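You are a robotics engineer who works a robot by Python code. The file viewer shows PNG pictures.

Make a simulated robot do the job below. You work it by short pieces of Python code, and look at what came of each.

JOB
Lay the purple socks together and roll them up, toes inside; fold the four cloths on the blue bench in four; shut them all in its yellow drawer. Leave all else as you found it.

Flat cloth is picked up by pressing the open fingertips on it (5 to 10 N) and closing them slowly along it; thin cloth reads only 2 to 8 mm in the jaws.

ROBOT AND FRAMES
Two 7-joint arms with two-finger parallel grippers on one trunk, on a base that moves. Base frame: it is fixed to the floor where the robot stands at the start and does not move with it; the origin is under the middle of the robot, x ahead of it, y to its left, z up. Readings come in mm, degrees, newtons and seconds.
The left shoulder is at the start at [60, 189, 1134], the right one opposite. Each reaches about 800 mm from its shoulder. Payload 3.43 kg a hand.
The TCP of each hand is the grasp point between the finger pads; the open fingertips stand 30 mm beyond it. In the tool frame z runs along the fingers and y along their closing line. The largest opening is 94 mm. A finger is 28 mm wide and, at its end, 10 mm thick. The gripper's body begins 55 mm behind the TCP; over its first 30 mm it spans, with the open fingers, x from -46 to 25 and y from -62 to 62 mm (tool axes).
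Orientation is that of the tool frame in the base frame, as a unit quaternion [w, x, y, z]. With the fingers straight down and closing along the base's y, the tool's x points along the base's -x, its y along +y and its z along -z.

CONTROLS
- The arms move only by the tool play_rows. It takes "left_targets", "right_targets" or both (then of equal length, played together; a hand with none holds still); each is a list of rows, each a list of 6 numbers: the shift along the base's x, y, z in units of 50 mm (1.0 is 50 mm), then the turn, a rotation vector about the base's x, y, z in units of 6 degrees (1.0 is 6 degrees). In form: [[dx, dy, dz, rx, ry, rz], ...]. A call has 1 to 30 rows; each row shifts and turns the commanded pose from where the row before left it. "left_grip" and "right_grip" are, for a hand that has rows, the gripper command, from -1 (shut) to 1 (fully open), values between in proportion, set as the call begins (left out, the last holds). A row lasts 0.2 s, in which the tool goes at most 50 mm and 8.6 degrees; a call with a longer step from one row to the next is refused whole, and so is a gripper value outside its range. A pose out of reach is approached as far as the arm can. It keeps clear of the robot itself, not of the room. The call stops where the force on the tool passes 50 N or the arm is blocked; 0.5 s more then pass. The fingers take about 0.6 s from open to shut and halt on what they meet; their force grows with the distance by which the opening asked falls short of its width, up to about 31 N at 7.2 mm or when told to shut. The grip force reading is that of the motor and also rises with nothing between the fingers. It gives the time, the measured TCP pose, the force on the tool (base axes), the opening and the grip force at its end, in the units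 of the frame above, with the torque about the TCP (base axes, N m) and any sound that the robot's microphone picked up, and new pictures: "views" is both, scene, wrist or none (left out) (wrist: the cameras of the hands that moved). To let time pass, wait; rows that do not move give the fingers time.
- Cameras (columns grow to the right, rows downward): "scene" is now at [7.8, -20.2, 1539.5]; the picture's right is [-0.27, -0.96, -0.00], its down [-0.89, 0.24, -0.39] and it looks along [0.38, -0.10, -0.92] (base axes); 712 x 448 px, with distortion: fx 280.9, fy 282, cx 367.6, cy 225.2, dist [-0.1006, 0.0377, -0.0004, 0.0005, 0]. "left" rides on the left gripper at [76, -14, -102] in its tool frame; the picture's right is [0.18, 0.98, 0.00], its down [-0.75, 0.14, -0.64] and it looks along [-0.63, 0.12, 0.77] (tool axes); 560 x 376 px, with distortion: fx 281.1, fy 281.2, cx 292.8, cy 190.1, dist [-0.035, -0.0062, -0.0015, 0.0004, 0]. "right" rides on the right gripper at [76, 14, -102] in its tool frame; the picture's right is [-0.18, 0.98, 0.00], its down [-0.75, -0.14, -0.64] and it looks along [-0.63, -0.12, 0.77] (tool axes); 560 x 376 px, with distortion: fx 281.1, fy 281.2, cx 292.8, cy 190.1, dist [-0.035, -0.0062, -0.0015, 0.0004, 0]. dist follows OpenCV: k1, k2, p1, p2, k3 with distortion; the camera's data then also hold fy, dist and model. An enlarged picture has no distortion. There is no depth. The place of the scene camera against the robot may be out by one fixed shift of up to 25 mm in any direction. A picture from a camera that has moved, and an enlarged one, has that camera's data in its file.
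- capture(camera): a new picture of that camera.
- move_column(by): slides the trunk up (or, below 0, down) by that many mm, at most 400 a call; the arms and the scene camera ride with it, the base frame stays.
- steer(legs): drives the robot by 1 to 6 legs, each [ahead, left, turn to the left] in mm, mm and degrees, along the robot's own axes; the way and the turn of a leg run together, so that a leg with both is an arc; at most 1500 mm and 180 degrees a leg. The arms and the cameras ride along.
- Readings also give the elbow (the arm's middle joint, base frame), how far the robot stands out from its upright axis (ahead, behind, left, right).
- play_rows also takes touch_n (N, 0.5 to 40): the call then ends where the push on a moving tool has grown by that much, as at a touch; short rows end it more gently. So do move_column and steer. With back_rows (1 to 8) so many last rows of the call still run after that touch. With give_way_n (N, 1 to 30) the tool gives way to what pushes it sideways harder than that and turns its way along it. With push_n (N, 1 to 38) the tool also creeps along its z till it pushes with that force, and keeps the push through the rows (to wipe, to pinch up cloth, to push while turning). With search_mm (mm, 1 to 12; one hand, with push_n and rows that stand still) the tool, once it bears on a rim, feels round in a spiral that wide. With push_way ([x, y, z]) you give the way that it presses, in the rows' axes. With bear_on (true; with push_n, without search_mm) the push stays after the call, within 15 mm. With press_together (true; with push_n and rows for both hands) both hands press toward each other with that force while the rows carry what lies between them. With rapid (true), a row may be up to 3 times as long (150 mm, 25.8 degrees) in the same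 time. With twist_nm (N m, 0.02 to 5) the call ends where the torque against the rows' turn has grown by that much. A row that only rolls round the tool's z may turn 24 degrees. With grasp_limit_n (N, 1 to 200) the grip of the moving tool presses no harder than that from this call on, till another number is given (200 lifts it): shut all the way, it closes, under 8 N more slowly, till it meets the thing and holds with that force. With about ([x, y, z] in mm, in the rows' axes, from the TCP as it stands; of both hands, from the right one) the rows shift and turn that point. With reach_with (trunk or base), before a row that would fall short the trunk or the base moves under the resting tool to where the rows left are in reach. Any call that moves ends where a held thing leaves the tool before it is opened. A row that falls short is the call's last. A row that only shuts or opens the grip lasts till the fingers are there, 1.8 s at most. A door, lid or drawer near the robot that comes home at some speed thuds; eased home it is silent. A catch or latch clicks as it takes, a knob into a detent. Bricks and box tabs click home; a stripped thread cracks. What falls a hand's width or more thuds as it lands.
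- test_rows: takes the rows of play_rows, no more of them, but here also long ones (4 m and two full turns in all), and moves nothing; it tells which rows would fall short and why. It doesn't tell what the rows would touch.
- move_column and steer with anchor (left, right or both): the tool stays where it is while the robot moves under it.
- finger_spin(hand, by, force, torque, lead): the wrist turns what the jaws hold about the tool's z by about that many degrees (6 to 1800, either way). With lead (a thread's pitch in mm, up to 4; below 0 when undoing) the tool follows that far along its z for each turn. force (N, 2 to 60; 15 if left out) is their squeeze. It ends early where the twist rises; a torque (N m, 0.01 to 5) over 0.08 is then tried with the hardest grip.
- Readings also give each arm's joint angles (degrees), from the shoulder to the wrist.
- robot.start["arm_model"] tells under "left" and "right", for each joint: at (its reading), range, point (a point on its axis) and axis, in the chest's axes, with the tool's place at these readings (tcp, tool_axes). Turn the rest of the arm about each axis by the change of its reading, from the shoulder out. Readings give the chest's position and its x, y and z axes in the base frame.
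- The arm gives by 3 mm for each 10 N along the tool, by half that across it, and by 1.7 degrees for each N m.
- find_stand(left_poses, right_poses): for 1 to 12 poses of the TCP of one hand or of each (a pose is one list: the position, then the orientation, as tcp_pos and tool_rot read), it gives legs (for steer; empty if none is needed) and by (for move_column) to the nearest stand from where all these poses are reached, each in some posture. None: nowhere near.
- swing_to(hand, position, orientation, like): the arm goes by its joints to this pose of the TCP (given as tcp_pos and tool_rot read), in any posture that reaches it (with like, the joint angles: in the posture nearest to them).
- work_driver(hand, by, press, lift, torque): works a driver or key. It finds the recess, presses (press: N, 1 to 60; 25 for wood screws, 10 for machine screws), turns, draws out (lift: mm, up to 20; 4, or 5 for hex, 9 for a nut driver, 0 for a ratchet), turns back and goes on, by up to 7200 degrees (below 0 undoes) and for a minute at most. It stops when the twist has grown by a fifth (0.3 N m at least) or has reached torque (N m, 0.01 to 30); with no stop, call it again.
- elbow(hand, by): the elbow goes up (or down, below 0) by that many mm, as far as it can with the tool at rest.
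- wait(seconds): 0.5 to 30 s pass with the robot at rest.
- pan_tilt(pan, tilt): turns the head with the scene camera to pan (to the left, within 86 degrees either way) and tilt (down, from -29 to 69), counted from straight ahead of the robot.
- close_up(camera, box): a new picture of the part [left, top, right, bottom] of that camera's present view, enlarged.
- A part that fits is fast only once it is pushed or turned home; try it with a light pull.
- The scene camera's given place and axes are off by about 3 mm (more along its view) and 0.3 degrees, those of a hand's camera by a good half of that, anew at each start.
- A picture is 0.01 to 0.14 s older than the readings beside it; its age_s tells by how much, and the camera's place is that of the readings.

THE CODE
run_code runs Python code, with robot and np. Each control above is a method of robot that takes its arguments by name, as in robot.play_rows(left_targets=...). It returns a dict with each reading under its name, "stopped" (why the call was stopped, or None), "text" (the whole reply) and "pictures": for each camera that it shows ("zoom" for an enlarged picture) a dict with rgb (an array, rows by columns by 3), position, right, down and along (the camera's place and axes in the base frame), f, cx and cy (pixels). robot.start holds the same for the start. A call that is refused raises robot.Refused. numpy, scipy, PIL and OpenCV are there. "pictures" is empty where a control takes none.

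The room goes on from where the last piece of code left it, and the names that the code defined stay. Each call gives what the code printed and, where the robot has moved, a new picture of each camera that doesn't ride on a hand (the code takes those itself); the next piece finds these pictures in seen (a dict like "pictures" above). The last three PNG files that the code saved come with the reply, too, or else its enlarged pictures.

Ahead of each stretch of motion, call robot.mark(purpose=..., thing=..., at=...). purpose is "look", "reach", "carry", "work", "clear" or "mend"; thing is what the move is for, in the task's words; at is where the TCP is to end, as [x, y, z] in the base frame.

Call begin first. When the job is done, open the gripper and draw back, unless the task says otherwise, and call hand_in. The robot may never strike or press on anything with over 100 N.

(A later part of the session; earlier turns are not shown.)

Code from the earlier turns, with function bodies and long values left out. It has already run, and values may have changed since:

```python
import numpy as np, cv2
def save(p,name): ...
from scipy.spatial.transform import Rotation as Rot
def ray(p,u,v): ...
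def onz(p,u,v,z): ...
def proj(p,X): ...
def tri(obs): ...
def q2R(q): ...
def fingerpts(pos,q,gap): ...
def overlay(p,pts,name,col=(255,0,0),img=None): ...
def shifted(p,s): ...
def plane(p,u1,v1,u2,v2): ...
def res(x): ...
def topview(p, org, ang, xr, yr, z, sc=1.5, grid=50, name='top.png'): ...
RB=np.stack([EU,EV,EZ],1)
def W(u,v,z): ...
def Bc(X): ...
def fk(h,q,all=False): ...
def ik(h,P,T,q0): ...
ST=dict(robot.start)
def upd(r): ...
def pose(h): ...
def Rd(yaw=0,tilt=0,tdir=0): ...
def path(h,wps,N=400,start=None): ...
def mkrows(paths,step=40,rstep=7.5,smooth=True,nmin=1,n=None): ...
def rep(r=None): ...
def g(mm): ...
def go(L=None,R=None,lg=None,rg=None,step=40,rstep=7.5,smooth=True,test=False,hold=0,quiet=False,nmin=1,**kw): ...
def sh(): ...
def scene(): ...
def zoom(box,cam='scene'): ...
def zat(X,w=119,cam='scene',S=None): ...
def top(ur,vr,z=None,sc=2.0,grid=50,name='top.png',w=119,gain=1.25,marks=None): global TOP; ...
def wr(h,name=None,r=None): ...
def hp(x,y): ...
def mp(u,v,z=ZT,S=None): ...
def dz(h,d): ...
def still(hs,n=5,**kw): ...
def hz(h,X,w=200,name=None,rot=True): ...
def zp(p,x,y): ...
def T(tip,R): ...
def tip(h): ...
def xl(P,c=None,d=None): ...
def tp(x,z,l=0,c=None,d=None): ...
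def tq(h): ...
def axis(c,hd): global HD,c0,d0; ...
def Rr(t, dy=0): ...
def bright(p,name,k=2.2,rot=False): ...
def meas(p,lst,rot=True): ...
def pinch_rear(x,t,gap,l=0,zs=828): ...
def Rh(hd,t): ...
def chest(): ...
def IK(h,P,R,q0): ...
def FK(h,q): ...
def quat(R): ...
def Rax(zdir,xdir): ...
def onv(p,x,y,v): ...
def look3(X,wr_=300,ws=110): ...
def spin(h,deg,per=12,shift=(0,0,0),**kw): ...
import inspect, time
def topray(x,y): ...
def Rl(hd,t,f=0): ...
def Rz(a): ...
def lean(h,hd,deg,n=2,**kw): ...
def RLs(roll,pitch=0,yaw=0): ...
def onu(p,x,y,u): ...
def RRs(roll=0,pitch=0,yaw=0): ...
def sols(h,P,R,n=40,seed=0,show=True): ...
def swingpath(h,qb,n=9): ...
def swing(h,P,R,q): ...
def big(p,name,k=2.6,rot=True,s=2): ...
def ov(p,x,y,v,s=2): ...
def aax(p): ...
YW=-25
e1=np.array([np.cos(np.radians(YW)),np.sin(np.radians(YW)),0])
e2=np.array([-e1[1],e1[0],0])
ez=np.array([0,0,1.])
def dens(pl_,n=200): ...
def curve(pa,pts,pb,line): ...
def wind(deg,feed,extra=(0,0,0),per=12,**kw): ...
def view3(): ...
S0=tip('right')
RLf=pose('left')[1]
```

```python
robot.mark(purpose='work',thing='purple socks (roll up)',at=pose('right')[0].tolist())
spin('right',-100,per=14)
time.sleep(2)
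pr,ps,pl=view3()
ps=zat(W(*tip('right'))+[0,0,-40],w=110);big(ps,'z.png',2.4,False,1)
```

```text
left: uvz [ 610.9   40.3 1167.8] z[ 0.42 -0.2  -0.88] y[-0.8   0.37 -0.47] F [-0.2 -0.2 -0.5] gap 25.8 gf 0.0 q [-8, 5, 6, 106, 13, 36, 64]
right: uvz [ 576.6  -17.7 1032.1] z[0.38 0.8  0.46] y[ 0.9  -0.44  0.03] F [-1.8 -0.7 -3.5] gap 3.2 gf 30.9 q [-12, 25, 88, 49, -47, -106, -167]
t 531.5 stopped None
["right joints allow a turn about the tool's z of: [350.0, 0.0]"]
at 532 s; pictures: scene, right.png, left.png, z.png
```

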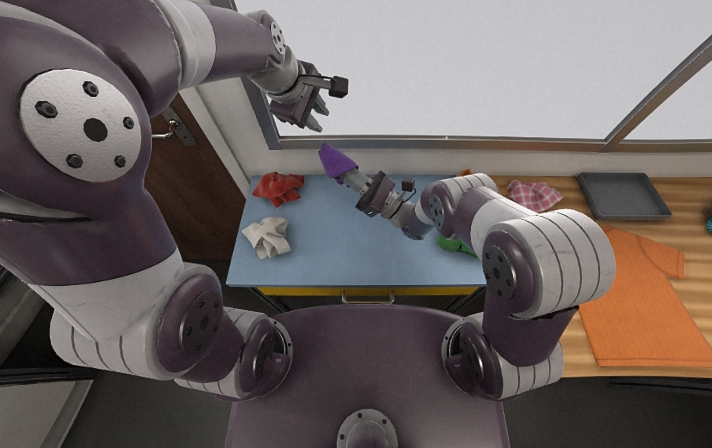

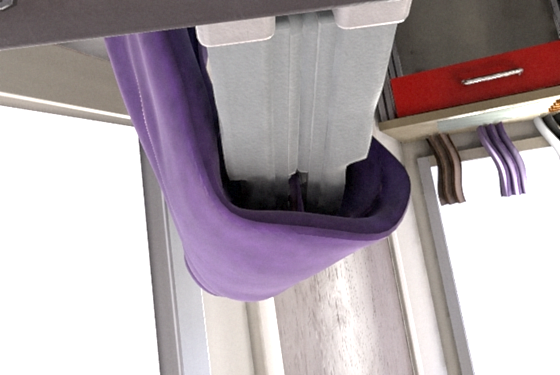

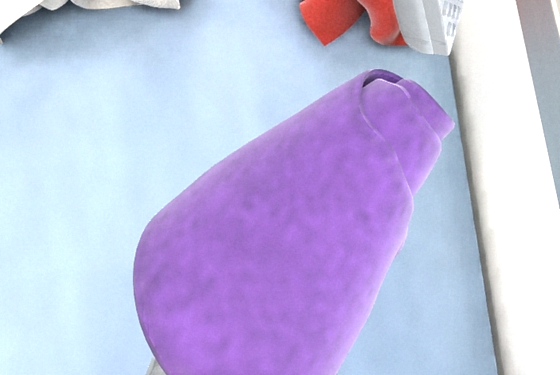

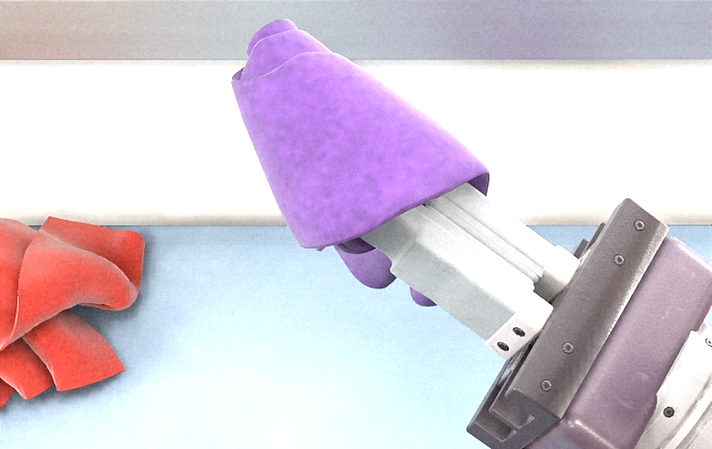

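```python
robot.mark(purpose='reach',thing='purple socks (roll)',at=W(580,10,1040).tolist())
Rn=Rot.from_rotvec(RB@e1*np.radians(-20))*pose('right')[1]
print(Bc(Rn.as_matrix()[:,2]))
S1=np.array([570,0,1000.])
wl=[T(S1+20*e2+75*ez-25*e1,Rh(YW,-20))]
r=go(L=wl,R=[T(S1,Rn)],test=True)
if 'every row' in r['text']:
    r=go(L=wl,R=[T(S1,Rn)],lg=62,step=16,rstep=5,hold=2)
    time.sleep(2)
    Xc=W(*(S1+20*e2))
    pr=zat(Xc,w=300,cam='right');big(pr,'right.png',1.8,False,1)
    ps=zat(Xc+[0,0,-30],w=110);big(ps,'z.png',2.4,False,1)
    pl=zat(Xc,w=260,cam='left');big(pl,'left.png',2.0,True,1)
```

```text
[0.42521011 0.89607151 0.12748416]
3 every row is in reach
left: uvz [ 546.2   32.4 1102.6] z[ 0.32 -0.14 -0.94] y[-0.85  0.4  -0.35] F [-0.3 -0.3 -0.1] gap 61.9 gf 0.0 q [-13, 0, 13, 117, 7, 30, 73]
right: uvz [556.4 -27.8 995.8] z[0.43 0.9  0.13] y[ 0.9  -0.43  0.03] F [-1.9  0.1 -2.7] gap 3.2 gf 30.7 q [-8, 15, 86, 67, -56, -91, -172]
t 533.8 stopped None
["left joints allow a turn about the tool's z of: [240.0, -100.0]", "right joints allow a turn about the tool's z of: [360.0, 0.0]"]
at 534 s; pictures: scene, right.png, z.png, left.png
```

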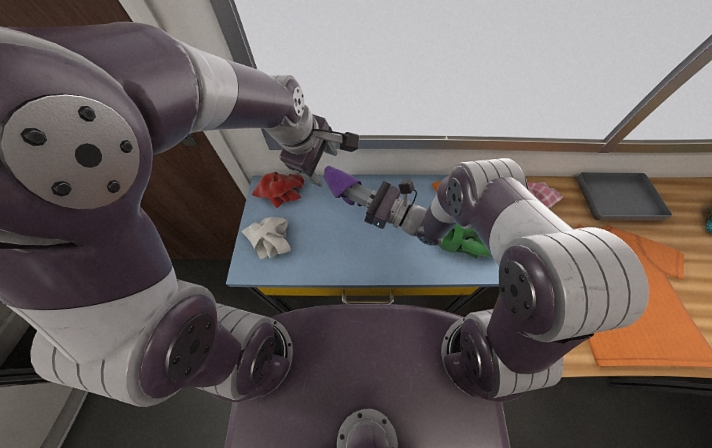

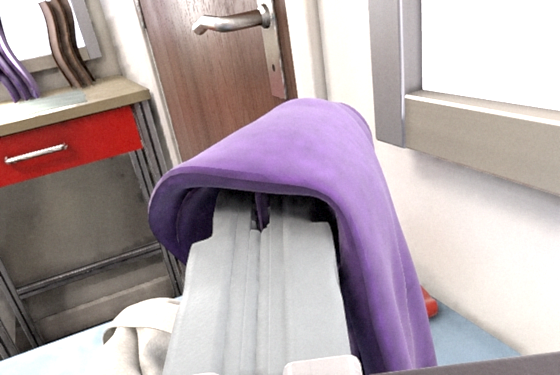

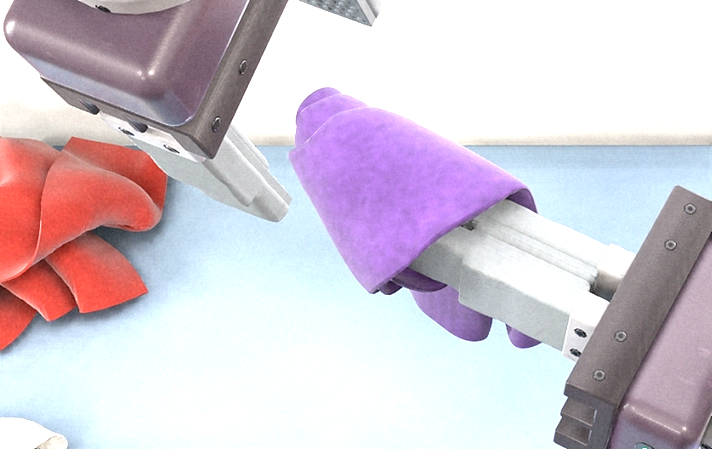

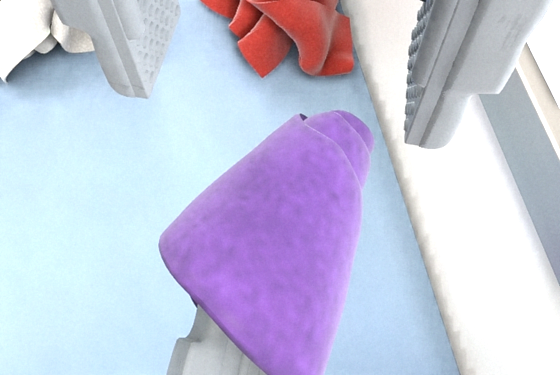

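```python
S1=tip('right')
def loc(X): d=Bc(X)-S1;return np.array([d@e1,d@e2,d[2]]).round(0)
for nm,a,b in [('endnear',(291,152),(300,115)),('endfar',(325,88),(368,130)),('widenear',(372,292),(162,245))]:
    X,e=tri([(ps,*a),(pl,*zp(pl,*b))]);print(nm,loc(X),e)
def onplane(p,x,y,P0,n):
    o,d=ray(p,x,y);return o+d*((P0-o)@n)/(d@n)
for xy in [(470,340),(525,347)]:
    print([loc(onplane(ps,*xy,W(*(S1+e1*k)),RB@e1)) for k in (12,22,32)])
P,R=pose('right')
print('tip in left cam',np.array(zp(pl,*proj(pl,P+R.apply([12,0,30]))[0])).round(0),np.array(zp(pl,*proj(pl,P+R.apply([13,-20,4]))[0])).round(0))
print('tip in scene',proj(ps,P+R.apply([12,0,30])).round(0),proj(ps,P+R.apply([13,-20,4])).round(0))
```

```text
endnear [ 6. 52. -5.] [0.2, 0.2]
endfar [30. 49.  8.] [0.2, 0.2]
widenear [-32.  -4. -17.] [1.7, 1.7]
[array([  12.,  -16., -100.]), array([  22.,  -10., -117.]), array([  32.,   -4., -135.])]
[array([ 12., -42., -89.]), array([  22.,  -37., -106.]), array([  32.,  -32., -123.])]
tip in left cam [275. 240.] [190. 315.]
tip in scene [[403. 181.]] [[441. 250.]]
at 534 s; pictures: none, as the robot has not moved
```

```python
RL_=Rh(YW,-20);zl=Bc(RL_.as_matrix()[:,2])
G1=S1+4*e1+19.5*e2-2*ez+17*zl
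r=go(L=[T(G1-zl*45,RL_),T(G1,RL_)],lg=74,step=20,quiet=True)
r=still(['left'],7,lg=0,grasp_limit_n=18)
ps=zat(W(*S1)+[0,0,-20],w=110);big(ps,'a.png',2.4,False,1)
if 8<ST['left_finger_gap']<24:
    robot.mark(purpose='clear',thing='purple socks (roll)',at=(P-R.apply([0,0,55])).tolist())
    still(['right'],3,rg=12,quiet=True)
    P,R=pose('right');Rb=R*Rot.from_euler('z',4,degrees=True)
    r=go(R=[(P-R.apply([0,0,55]),Rb)],step=12)
    pr=zat(W(*S1),w=240,cam='right');big(pr,'right.png',2.4,False,2)
    pl=zat(W(*S1),w=300,cam='left');big(pl,'left.png',2.0,True,1)
```

```text
left: uvz [ 575.5   18.2 1009.3] z[ 0.3  -0.15 -0.94] y[-0.85  0.4  -0.33] F [-2.9  5.3 -0.1] gap 21.9 gf 15.9 q [-14, 12, 21, 112, 14, 16, 66]
right: uvz [557.1 -29.3 996. ] z[0.43 0.89 0.13] y[ 0.9  -0.44  0.04] F [ 0.9 -5.8 -2.5] gap 3.4 gf 31.3 q [-8, 15, 86, 67, -56, -91, -172]
t 539.1 stopped None
["left joints allow a turn about the tool's z of: [240.0, -110.0]"]
left: uvz [ 576.3   16.9 1009.9] z[ 0.31 -0.15 -0.94] y[-0.85  0.39 -0.35] F [-0.3 -0.  -0.2] gap 17.5 gf 17.0 q [-14, 12, 22, 112, 15, 15, 65]
right: uvz [532.6 -76.1 988.8] z[0.43 0.89 0.13] y[ 0.9  -0.43 -0.04] F [-2.2 -0.2 -2.8] gap 13.1 gf 0.0 q [2, 16, 85, 74, -66, -95, -172]
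t 543.1 stopped None
["right joints allow a turn about the tool's z of: [360.0, 0.0]"]
at 545 s; pictures: scene, a.png, right.png, left.png
```

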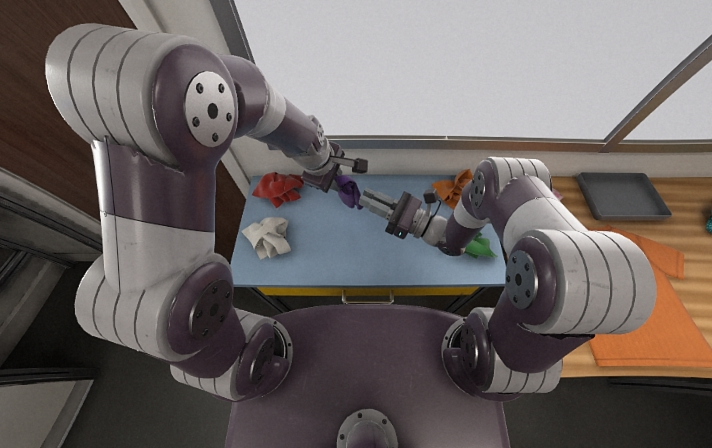

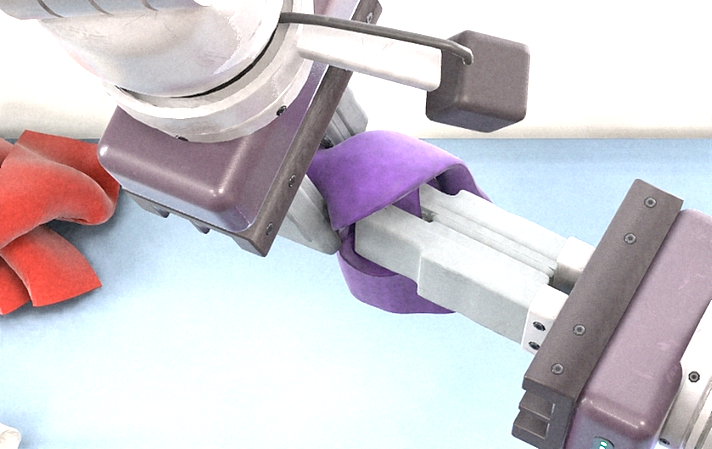

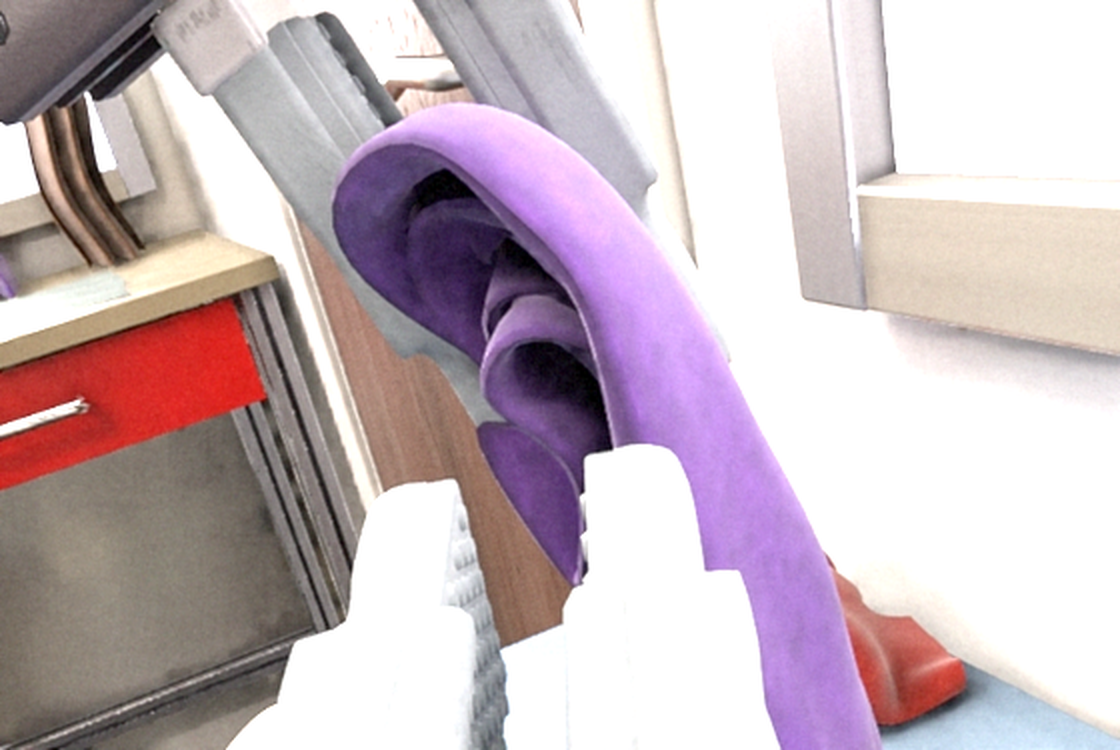

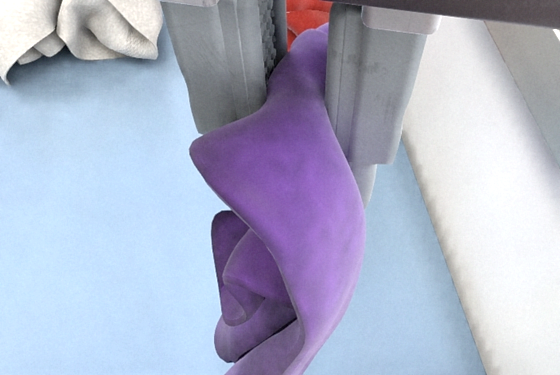

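```python
PL,RLh=pose('left')
def inL(X): return RLh.inv().apply(X-PL).round(0)
xL=RLh.as_matrix()[:,0]
for nm,xy,k in [('looptop',(375,145),16),('looptop',(375,145),25),('core',(520,345),22),('core',(520,345),32),('far',(600,400),38),('nearlow',(520,470),22),('bottom',(578,583),25),('nearfinger_step',(400,355),14),('farfinger_step',(652,182),14),('fartip',(728,355),12)]:
    print(nm,k,inL(onplane(pr,xy[0]/2,xy[1]/2,PL+xL*k,xL)))
ps=zat(W(*S1)+[0,0,-20],w=100);big(ps,'z.png',2.4,False,1)
```

```text
looptop 16 [ 16.   8. -31.]
looptop 25 [ 25.   6. -31.]
core 22 [22.  5.  2.]
core 32 [32.  3. -0.]
far 38 [38. -3. 11.]
nearlow 22 [22. 15. 17.]
bottom 25 [25. 17. 37.]
nearfinger_step 14 [14. 22. -6.]
farfinger_step 14 [ 14. -23.  -6.]
fartip 12 [ 12. -20.  22.]
at 546 s; pictures: z.png
```

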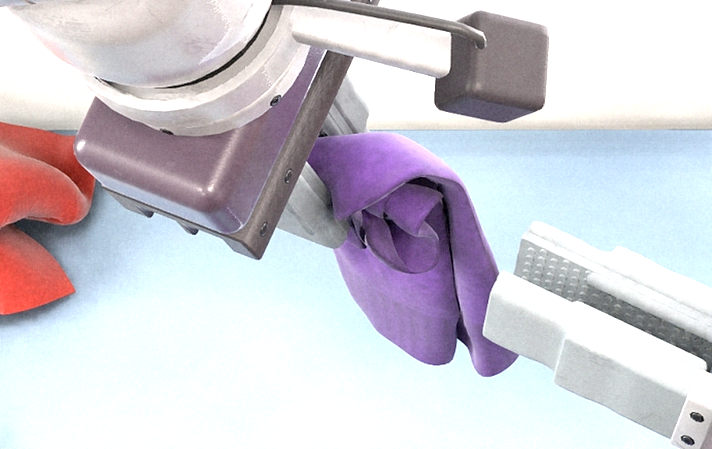

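```python
Xt=PL+RLh.apply([19.5,3,5])
zr=-xL;yr=RLh.as_matrix()[:,1]
Rt=Rot.from_matrix(np.stack([np.cross(yr,zr),yr,zr],1))
P,R=pose('right')
print(Bc(Rt.as_matrix()[:,0]).round(2),(R.inv()*Rt).as_rotvec(degrees=True).round(0))
Rm=R*Rot.from_euler('z',90,degrees=True)
wps=[(Xt-zr*85,Rm),(Xt-zr*72,Rt),(Xt-zr*30,Rt)]
r=go(R=wps,test=True)
if 'every row' in r['text']:
    robot.mark(purpose='reach',thing='purple socks (roll)',at=wps[-1][0].tolist())
    r=go(R=wps,rg=60,step=16,rstep=8)
    pr=zat(Xt,w=260,cam='right');big(pr,'right.png',2.4,True,1)
    ps=zat(Xt,w=90);big(ps,'z.png',2.4,False,1)
    pl=zat(Xt,w=300,cam='left');big(pl,'left.png',2.0,True,1)
```

```text
[ 0.31 -0.15 -0.94] [-11.  -2. 157.]
23 every row is in reach
left: uvz [ 576.4   16.8 1010. ] z[ 0.31 -0.15 -0.94] y[-0.85  0.4  -0.35] F [-0.1 -0.  -0.3] gap 17.5 gf 16.8 q [-14, 12, 22, 112, 15, 15, 65]
right: uvz [ 554.   -27.8 1004.5] z[ 0.42  0.91 -0.  ] y[-0.85  0.4  -0.35] F [-2.  -0.2 -2.3] gap 60.2 gf 0.0 q [-7, 26, 53, 98, -58, -89, -18]
t 551.2 stopped None
["right joints allow a turn about the tool's z of: [190.0, -170.0]"]
at 554 s; pictures: scene, right.png, z.png, left.png
```

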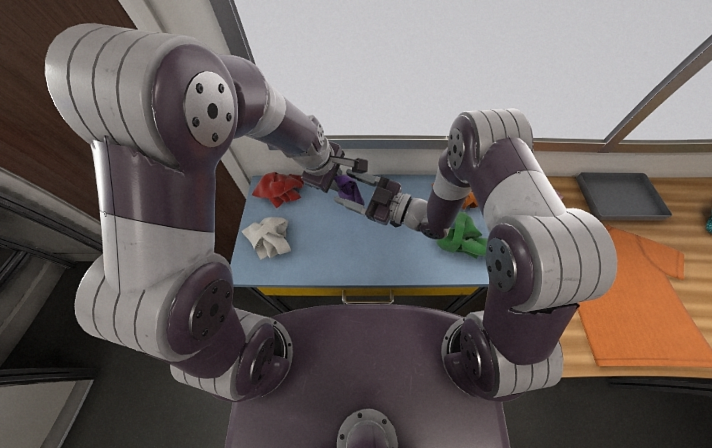

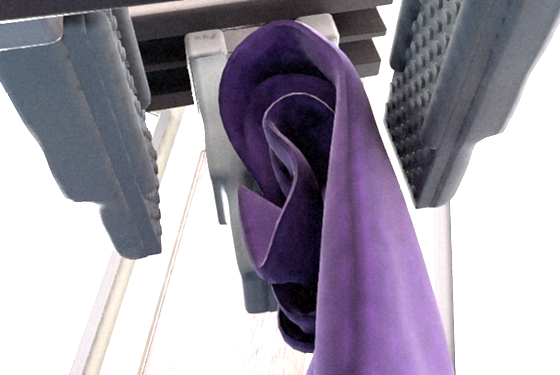

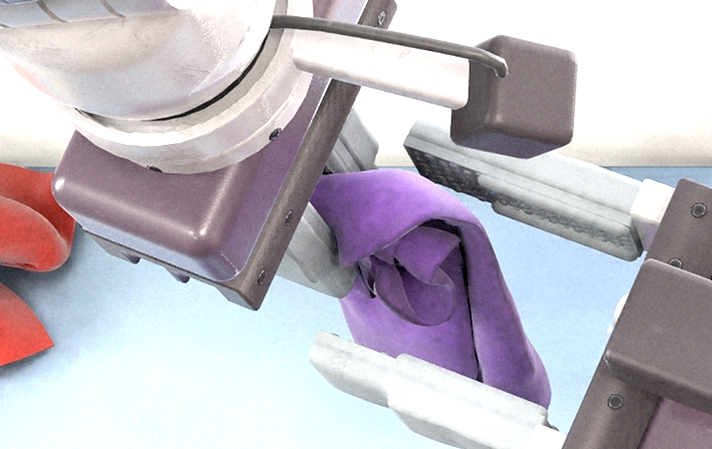

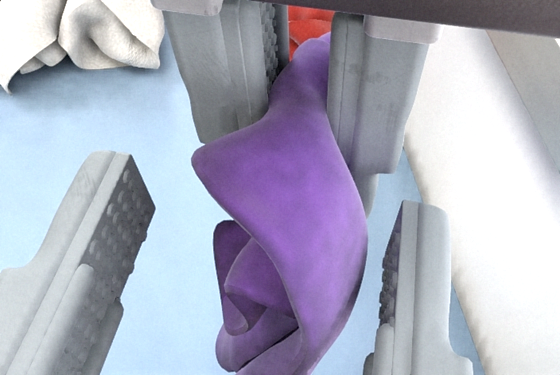

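```python
PL,RLh=pose('left')
for nm,xy,y in [('near top',(130,153),33),('near bot',(155,207),33),('far top',(403,201),-27),('far bot',(385,262),-27)]:
    print(nm,inL(onplane(pl,*zp(pl,*xy),PL+RLh.apply([0,y,0]),RLh.as_matrix()[:,1])))
for nm,a,b in [('neartip',(322,333),(112,152)),('fartip',(417,122),(440,206))]:
    X,e=tri([(ps,*a),(pl,*zp(pl,*b))]);print(nm,inL(X),e)
```

```text
near top [ 26.  33. -10.]
near bot [27. 33. 13.]
far top [ 11. -27.  19.]
far bot [ 12. -27.  58.]
neartip [25. 39. -6.] [0.9, 0.9]
fartip [ 27. -30.  -9.] [0.9, 0.9]
at 554 s; pictures: none, as the robot has not moved
```

```python
P,R=pose('right')
go(R=[(P+RLh.apply([-7,-2,7]),None)],quiet=True)
r=still(['right'],7,rg=0,grasp_limit_n=22)
big(zat(Xt,w=300,cam='left'),'a.png',2.0,True,1)
if 6<ST['right_finger_gap']<22:
    still(['left'],2,lg=56,quiet=True)
    zl=RLh.as_matrix()[:,2]
    go(L=[(PL-zl*72,None)],lg=70,step=22,quiet=True)
    S2=tip('right');Rp=Rot.from_rotvec(RB@e1*np.radians(-12))*pose('right')[1]
    go(R=[T(S2,Rp)],rstep=6)
    Xc=W(*(S2+15*e2))
    pr=zat(Xc,w=300,cam='right');big(pr,'right.png',2.0,True,1)
    ps=zat(Xc+[0,0,-30],w=110);big(ps,'z.png',2.4,False,1)
    pl=zat(Xc,w=260,cam='left');big(pl,'left.png',2.0,True,1)
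```

```text
left: uvz [ 575.6   17.3 1009.5] z[ 0.3  -0.15 -0.94] y[-0.85  0.4  -0.34] F [-3.   3.5 -0.3] gap 17.3 gf 16.2 q [-14, 12, 22, 112, 14, 16, 66]
right: uvz [562.6 -24.3 998.6] z[0.43 0.91 0.  ] y[-0.85  0.4  -0.35] F [ 1.2 -3.3 -0.4] gap 13.7 gf 18.3 q [-8, 28, 53, 96, -57, -88, -18]
t 560.2 stopped None
["right joints allow a turn about the tool's z of: [190.0, -170.0]"]
left: uvz [ 556.    26.8 1078.2] z[ 0.31 -0.15 -0.94] y[-0.85  0.4  -0.34] F [ 0.1 -0.1  0. ] gap 70.1 gf 0.1 q [-13, 3, 16, 115, 9, 27, 71]
right: uvz [ 562.   -22.7 1004.3] z[ 0.41  0.88 -0.21] y[-0.88  0.33 -0.34] F [-1.7  0.2 -1.9] gap 13.7 gf 18.6 q [-9, 20, 49, 103, -58, -73, -13]
t 564.1 stopped None
["right joints allow a turn about the tool's z of: [190.0, -170.0]"]
at 564 s; pictures: scene, right.png, z.png, left.png
```

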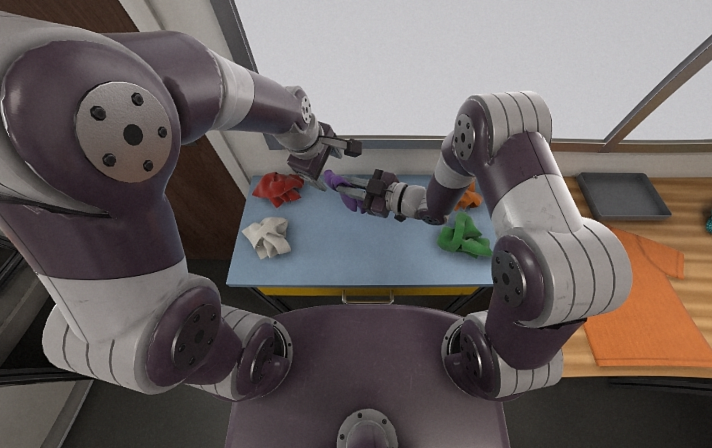

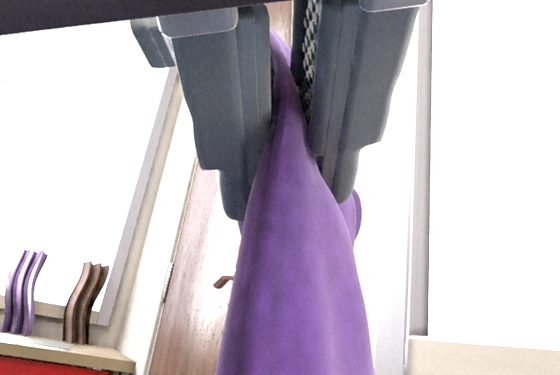

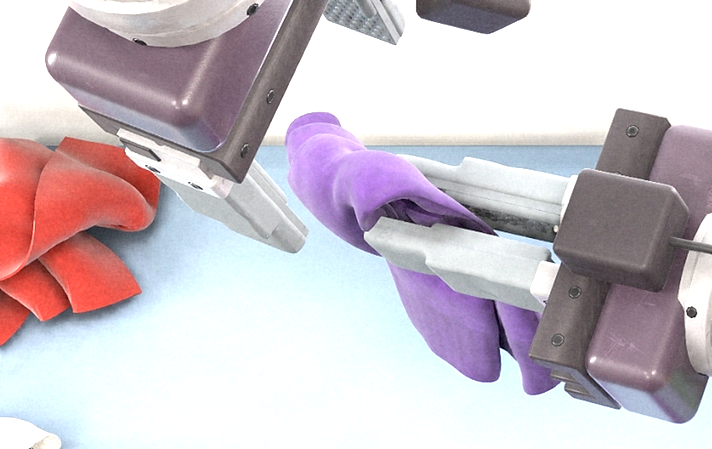

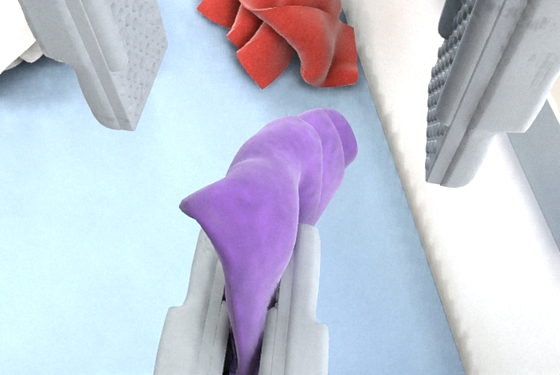

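```python
S2=tip('right');PL,RLh=pose('left')
Rp=Rot.from_rotvec(RB@e1*np.radians(-20))*pose('right')[1]
robot.mark(purpose='work',thing='purple socks (roll up)',at=pose('right')[0].tolist())
go(L=[(PL+RB@(75*e2+10*ez),None)],R=[T(S2,Rp)],rstep=6,step=25,quiet=True)
spin('right',-150,per=12)
time.sleep(2)
Xc=W(*(S2+15*e2))
pr=zat(Xc,w=300,cam='right');big(pr,'right.png',2.0,False,1)
ps=zat(Xc+[0,0,-20],w=100);big(ps,'z.png',2.4,False,1)
pl=zat(Xc,w=260,cam='left');big(pl,'left.png',2.0,True,1)
```

```text
left: uvz [ 587.7   95.6 1088.1] z[ 0.31 -0.15 -0.94] y[-0.85  0.4  -0.34] F [-0.1 -0.  -0.3] gap 70.1 gf 0.2 q [0, 6, 16, 109, 16, 32, 53]
right: uvz [ 564.1  -18.7 1013.4] z[ 0.36  0.77 -0.53] y[ 0.85 -0.5  -0.14] F [-1.1  1.1 -1.3] gap 12.9 gf 16.5 q [-14, -5, 68, 87, -74, -44, -135]
t 568.6 stopped None
["right joints allow a turn about the tool's z of: [320.0, -50.0]"]
at 569 s; pictures: scene, right.png, z.png, left.png
```

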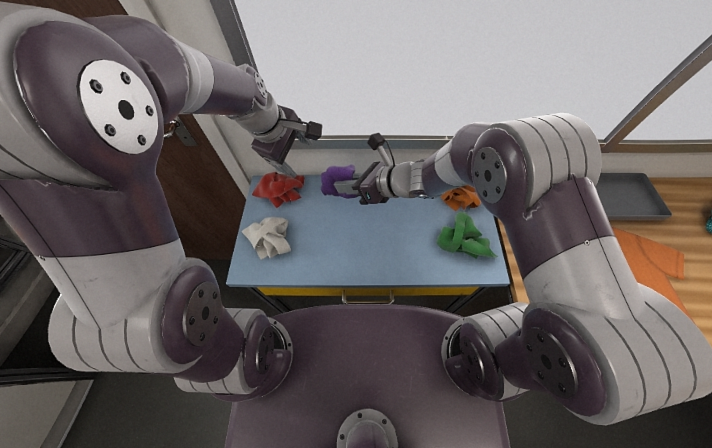

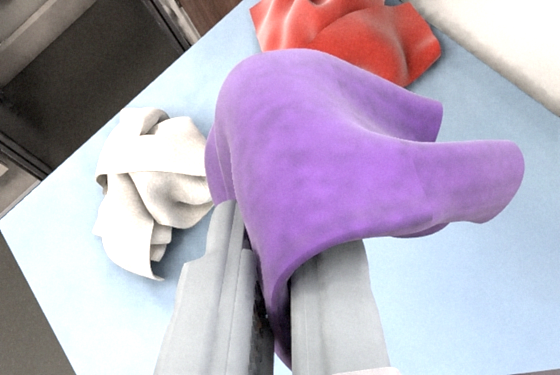

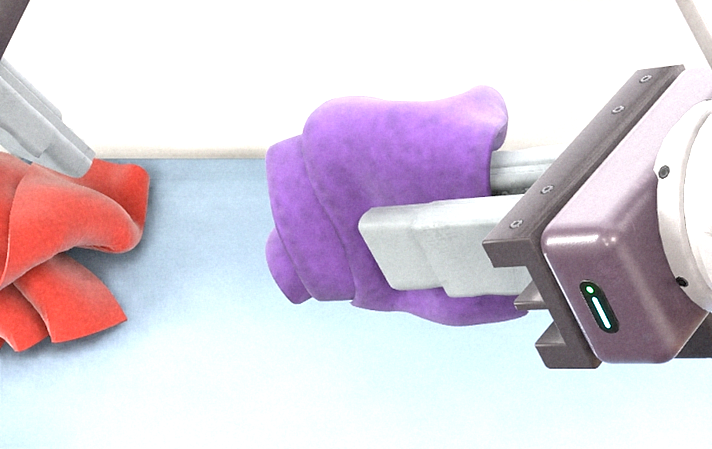

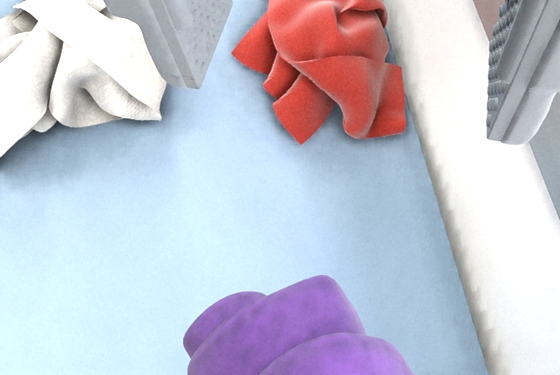

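```python
P,R=pose('right')
def Rjaw(pitch,yaw):
    "right hand pointing to heading 90+yaw, pitched down, jaws closing in the upright plane, camera to the far side"
    z=Rz(yaw).apply([0,np.cos(np.radians(pitch)),-np.sin(np.radians(pitch))]);x=Rz(yaw).apply([1,0,0]);return Rax(z,x)
Rq=Rjaw(28,YW);print((R.inv()*Rq).as_rotvec(degrees=True).round(0))
E=np.array([705,-140,804+33.])
wps=[T(E-90*e1+125*ez,Rq),T(E-60*e1+62*ez,Rq),T(E-20*e1+14*ez,Rq),T(E,Rq)]
r=go(R=wps,test=True)
```

```text
[ 3.  3. 80.]
15 every row is in reach
at 569 s; pictures: scene
```

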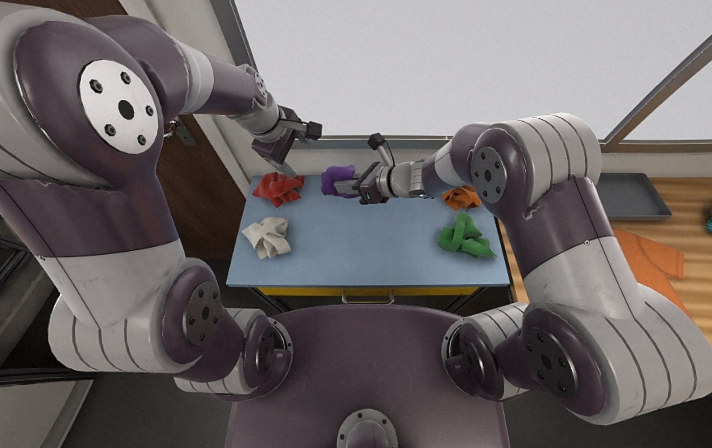

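```python
E=np.array([690,-135,804+33.])
wps=[T(E-85*e1+130*ez+30*e2,Rq),T(E-65*e1+78*ez,Rq)]
robot.mark(purpose='carry',thing='purple socks (roll)',at=T(E,Rq)[0].tolist())
r=go(R=wps,step=22,rstep=8)
Xc=W(*(tip('right')+10*e2-15*ez))
pr=zat(Xc,w=340,cam='right');big(pr,'right.png',2.0,True,1)
ps=zat(Xc,w=90);big(ps,'z.png',2.4,False,1)
pl=zat(Xc,w=200,cam='left');big(pl,'left.png',2.0,True,1)
```

```text
left: uvz [ 587.9   94.9 1088.5] z[ 0.31 -0.15 -0.94] y[-0.85  0.4  -0.34] F [-0.3 -0.2 -0.1] gap 70.1 gf 0.1 q [0, 5, 16, 109, 16, 32, 53]
right: uvz [ 618.9 -132.2  929.7] z[ 0.38  0.8  -0.47] y[-0.2  -0.43 -0.88] F [-0.9  0.4 -1.2] gap 12.9 gf 16.2 q [8, 28, 52, 82, -83, -58, -70]
t 572.4 stopped None
["right joints allow a turn about the tool's z of: [250.0, -120.0]"]
at 573 s; pictures: scene, right.png, z.png, left.png
```

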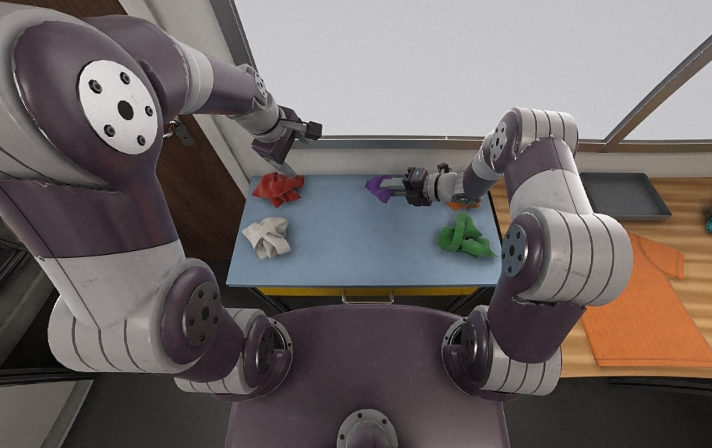

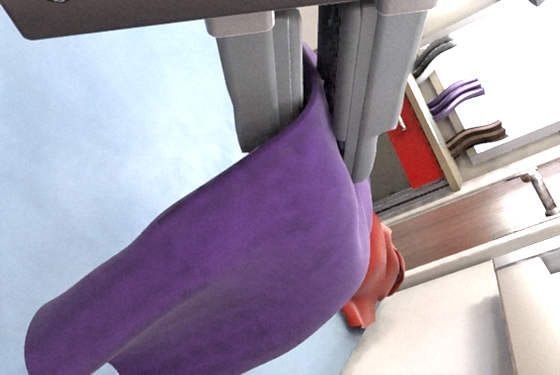

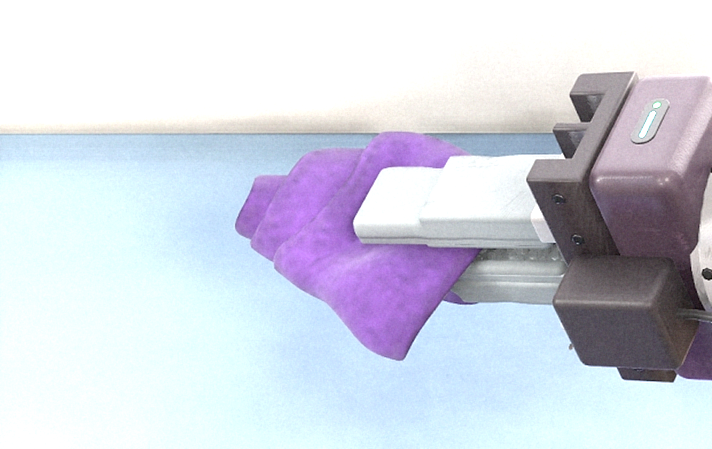

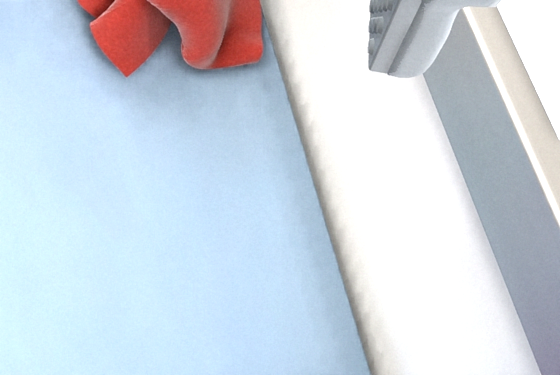

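```python
r=go(R=[T(E-60*e1+50*ez,Rq),T(E-28*e1+24*ez,Rq),T(E+4*e1,Rq)],step=12,touch_n=5,quiet=True)
rep()
Xc=W(*(tip('right')+10*e2-15*ez))
big(zat(Xc,w=340,cam='right'),'a.png',2.0,True,1)
big(zat(Xc,w=80),'b.png',2.4,False,1)
```

```text
left: uvz [ 587.9   94.8 1088.5] z[ 0.31 -0.15 -0.94] y[-0.85  0.4  -0.34] F [-0.2 -0.1 -0.3] gap 70.1 gf 0.0 q [0, 5, 16, 109, 16, 32, 53]
right: uvz [ 682.1 -160.4  851. ] z[ 0.37  0.8  -0.47] y[-0.2  -0.42 -0.88] F [-1.5  0.9 -0.9] gap 12.9 gf 16.6 q [10, 53, 42, 61, -89, -59, -63]
t 577.6 stopped None
at 578 s; pictures: scene, a.png, b.png
```

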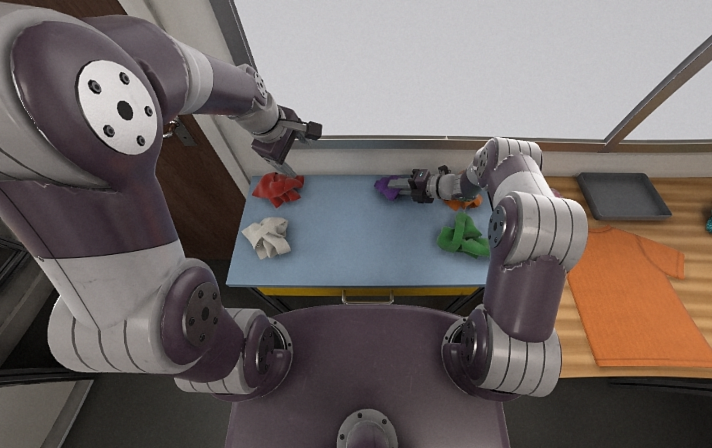

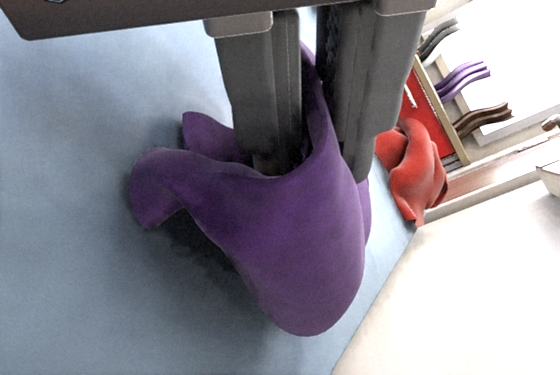

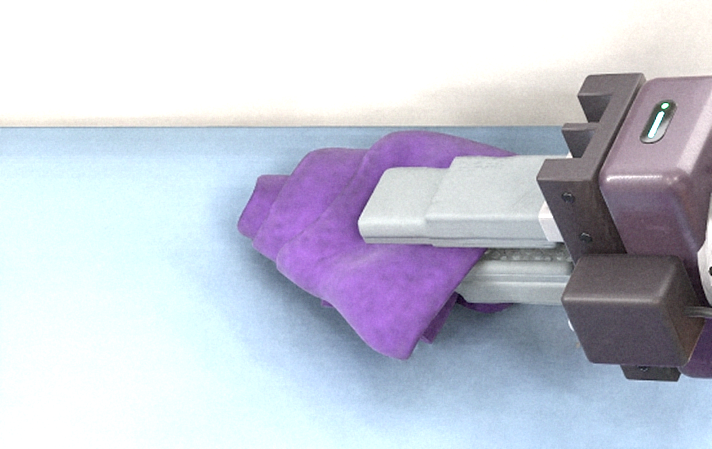

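```python
robot.mark(purpose='clear',thing='purple socks (roll)',at=W(600,-230,960).tolist())
S3=tip('right')
still(['right'],3,rg=24,quiet=True)
r=go(R=[T(S3-35*e2+2*ez,Rq),T(S3-70*e2+22*ez,Rq),T(S3-95*e2-50*e1+120*ez,Rq)],step=14,touch_n=6)
ps=zat(W(700,-125,810),w=64);big(ps,'z.png',2.4,False,1)
pr=zat(W(700,-130,815),w=200,cam='right');big(pr,'right.png',2.4,True,1)
top((620,770),(-220,-40),sc=4,grid=25,name='top.png',w=64,gain=2.0,z=812)
```

```text
left: uvz [ 587.7   94.8 1088.6] z[ 0.31 -0.15 -0.94] y[-0.85  0.4  -0.34] F [-0.3 -0.2 -0.3] gap 70.1 gf 0.1 q [0, 6, 16, 109, 16, 32, 53]
right: uvz [ 597.2 -225.8  971.3] z[ 0.37  0.8  -0.47] y[-0.2  -0.43 -0.88] F [-1.6  0.8 -1.5] gap 23.9 gf 0.9 q [23, 23, 48, 87, -100, -64, -65]
t 586.6 stopped None
["right joints allow a turn about the tool's z of: [240.0, -120.0]"]
at 587 s; pictures: scene, z.png, right.png, top.png
```

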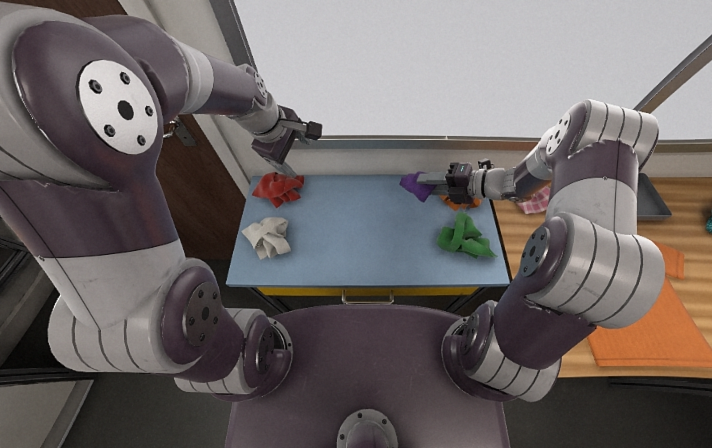

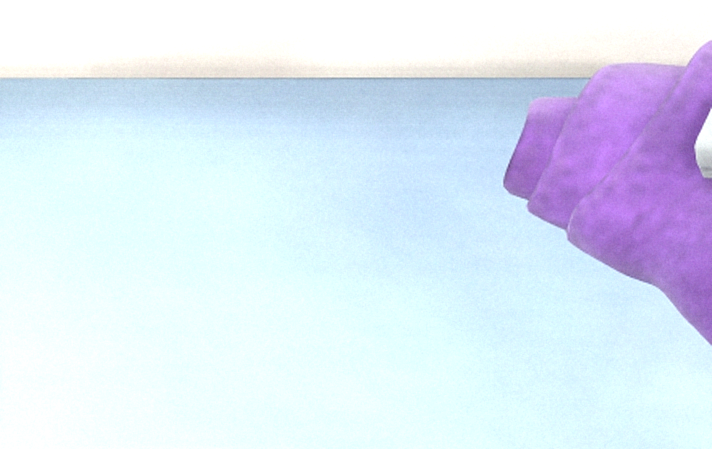

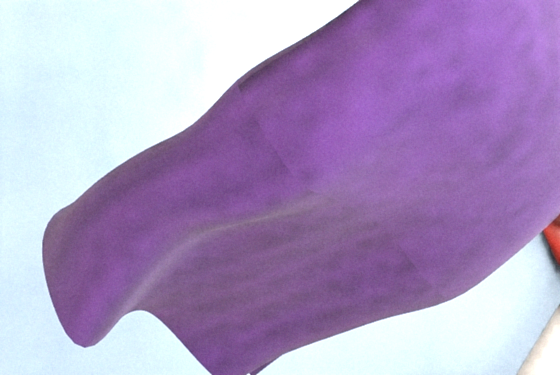

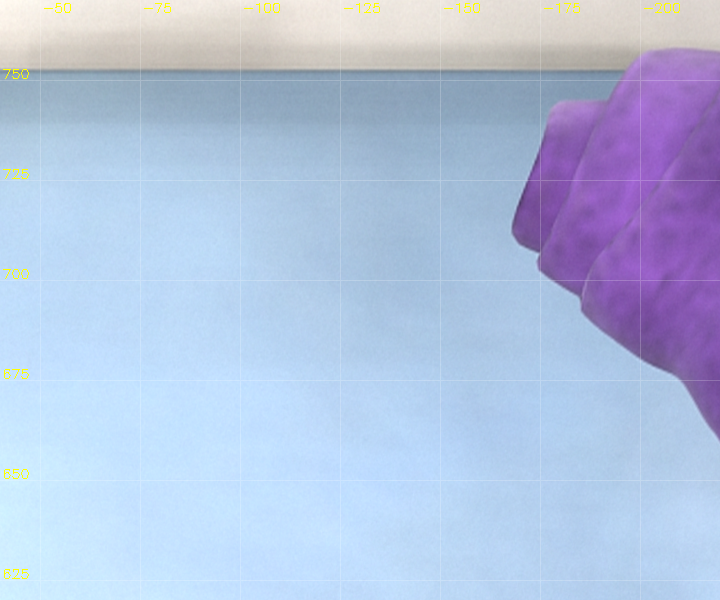

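```python
robot.mark(purpose='mend',thing='purple socks (roll)',at=T(E,Rq)[0].tolist())
still(['right'],4,rg=0,grasp_limit_n=10,quiet=True)
E=np.array([690,-135,804+35.])
RLst=Rd(-25,25,-25)
Q=E+4*e1+26*e2-2*e1;Q[2]=797.5
r=go(L=[T((610,30,1010),Rd(20,22,-25)),T(Q+[-20,35,130],RLst)],R=[T(E-75*e1+95*ez-20*e2,Rq),T(E-66*e1+70*ez,Rq)],lg=0,test=True)
r=go(L=[T(Q+[-20,35,130],RLst),T(Q+[0,0,25],RLst)],test=True)
print(sols('left',*T(Q+[0,0,25],RLst),n=10))
```

```text
12 every row is in reach
15 every row is in reach
   [-25, 53, 21, 72, -1, 9, 2] margin 46.0
[array([-25.24074405,  53.40505421,  20.8148815 ,  72.30446465,
        -1.25187764,   8.50042613,   1.52256854])]
at 589 s; pictures: scene
```

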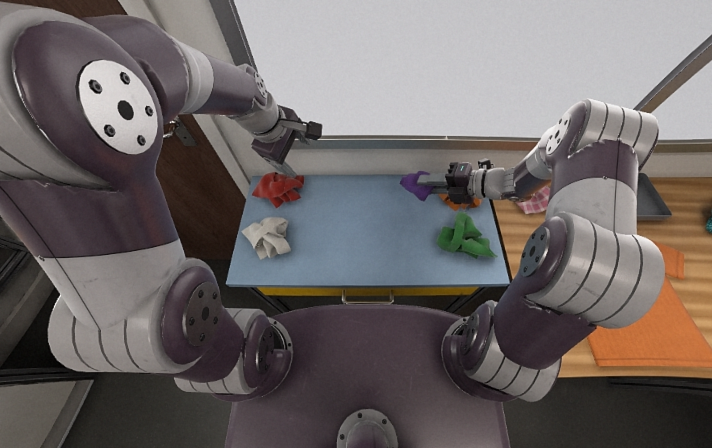

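```python
Q=E+4*e1+29*e2;Q[2]=797.5
r=go(L=[T((610,30,1010),Rd(20,22,-25)),T(Q+[-20,35,130],RLst)],R=[T(E-75*e1+95*ez-20*e2,Rq),T(E-66*e1+70*ez,Rq)],lg=0,step=24,quiet=True)
r=go(R=[T(E-60*e1+48*ez,Rq),T(E-28*e1+22*ez,Rq),T(E+4*e1,Rq)],step=14,quiet=True)
r=go(L=[T(Q+[-5,5,62],RLst)],step=20)
pl=zat(W(*(Q+[0,0,20])),w=300,cam='left');big(pl,'left.png',2.0,True,1)
big(zat(W(*(Q+[0,-15,20])),w=80),'b.png',2.4,False,1)
```

```text
left: uvz [ 689.3 -100.5  885.9] z[ 0.38 -0.18 -0.91] y[ 0.42  0.91 -0.  ] F [-0.4 -0.1 -0.2] gap 0.0 gf 15.7 q [-24, 46, 23, 76, 2, 10, -2]
right: uvz [ 682.2 -161.2  852.5] z[ 0.37  0.8  -0.47] y[-0.2  -0.42 -0.88] F [-1.1  0.2 -1. ] gap 14.4 gf 8.5 q [10, 53, 42, 61, -89, -59, -63]
t 596.5 stopped None
["left joints allow a turn about the tool's z of: [170.0, -170.0]"]
at 596 s; pictures: scene, left.png, b.png
```

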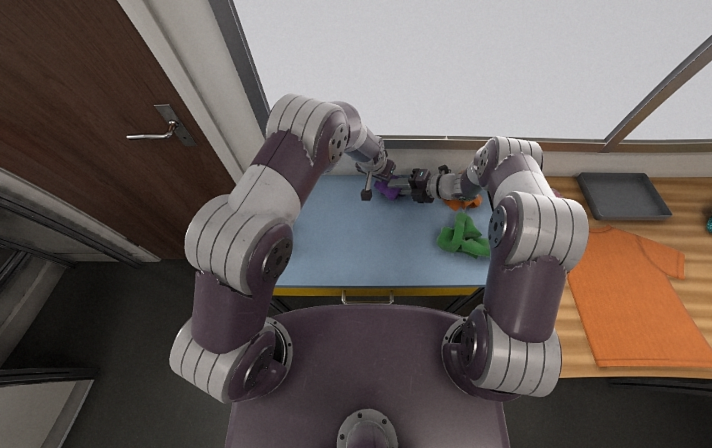

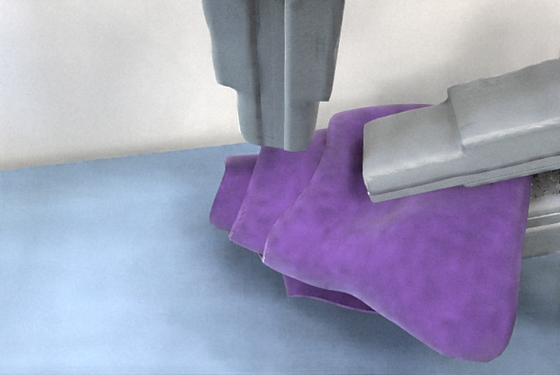

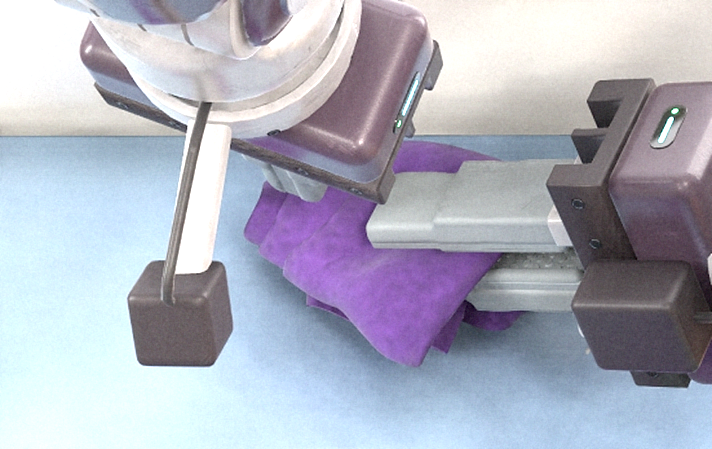

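```python
r=go(L=[T(Q+[0,0,17],RLst)],step=8,touch_n=1.5)
S3=tip('right')
robot.mark(purpose='clear',thing='purple socks (roll)',at=W(600,-230,960).tolist())
go(R=[T(S3+[0,0,3],Rq)],rg=38,hold=2,quiet=True)
r=go(R=[T(S3-35*e2+3*ez,Rq),T(S3-70*e2+18*ez,Rq)],step=16,quiet=True)
rep()
pl=zat(W(*(Q+[0,-15,20])),w=300,cam='left');big(pl,'left.png',2.0,True,1)
pr=zat(W(*(Q+[-10,-25,20])),w=240,cam='right');big(pr,'right.png',2.4,True,1)
```

```text
left: uvz [ 692.8 -103.4  853.8] z[ 0.38 -0.18 -0.91] y[ 0.42  0.91 -0.  ] F [0.3 0.4 0.6] gap 0.0 gf 15.9 q [-25, 51, 23, 72, 2, 8, -2]
right: uvz [ 682.1 -161.3  852.4] z[ 0.37  0.8  -0.47] y[-0.2  -0.43 -0.88] F [-1.5  0.1 -1.1] gap 14.4 gf 8.4 q [10, 53, 42, 61, -89, -59, -63]
t 598.6 stopped stopped in row 6 (left hand): the force on the tool changed by as much as was asked; the commanded pose now lies on the row's line, as far along as the tool got
["left joints allow a turn about the tool's z of: [170.0, -170.0]", "stopped in row 6 (left hand): the force on the tool changed by as much as was asked; the commanded pose now lies on the row's line, as far along as the tool got"]
left: uvz [ 692.7 -103.7  854. ] z[ 0.38 -0.18 -0.91] y[0.42 0.91 0.  ] F [-0.4 -0.1 -0.1] gap 0.0 gf 15.5 q [-25, 51, 23, 72, 0, 9, -1]
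right: uvz [ 652.1 -223.8  870.6] z[ 0.38  0.8  -0.47] y[-0.2  -0.42 -0.88] F [-1.2  0.6 -0.8] gap 37.4 gf 0.0 q [20, 47, 44, 67, -96, -62, -65]
t 601.4 stopped None
at 601 s; pictures: scene, left.png, right.png
```

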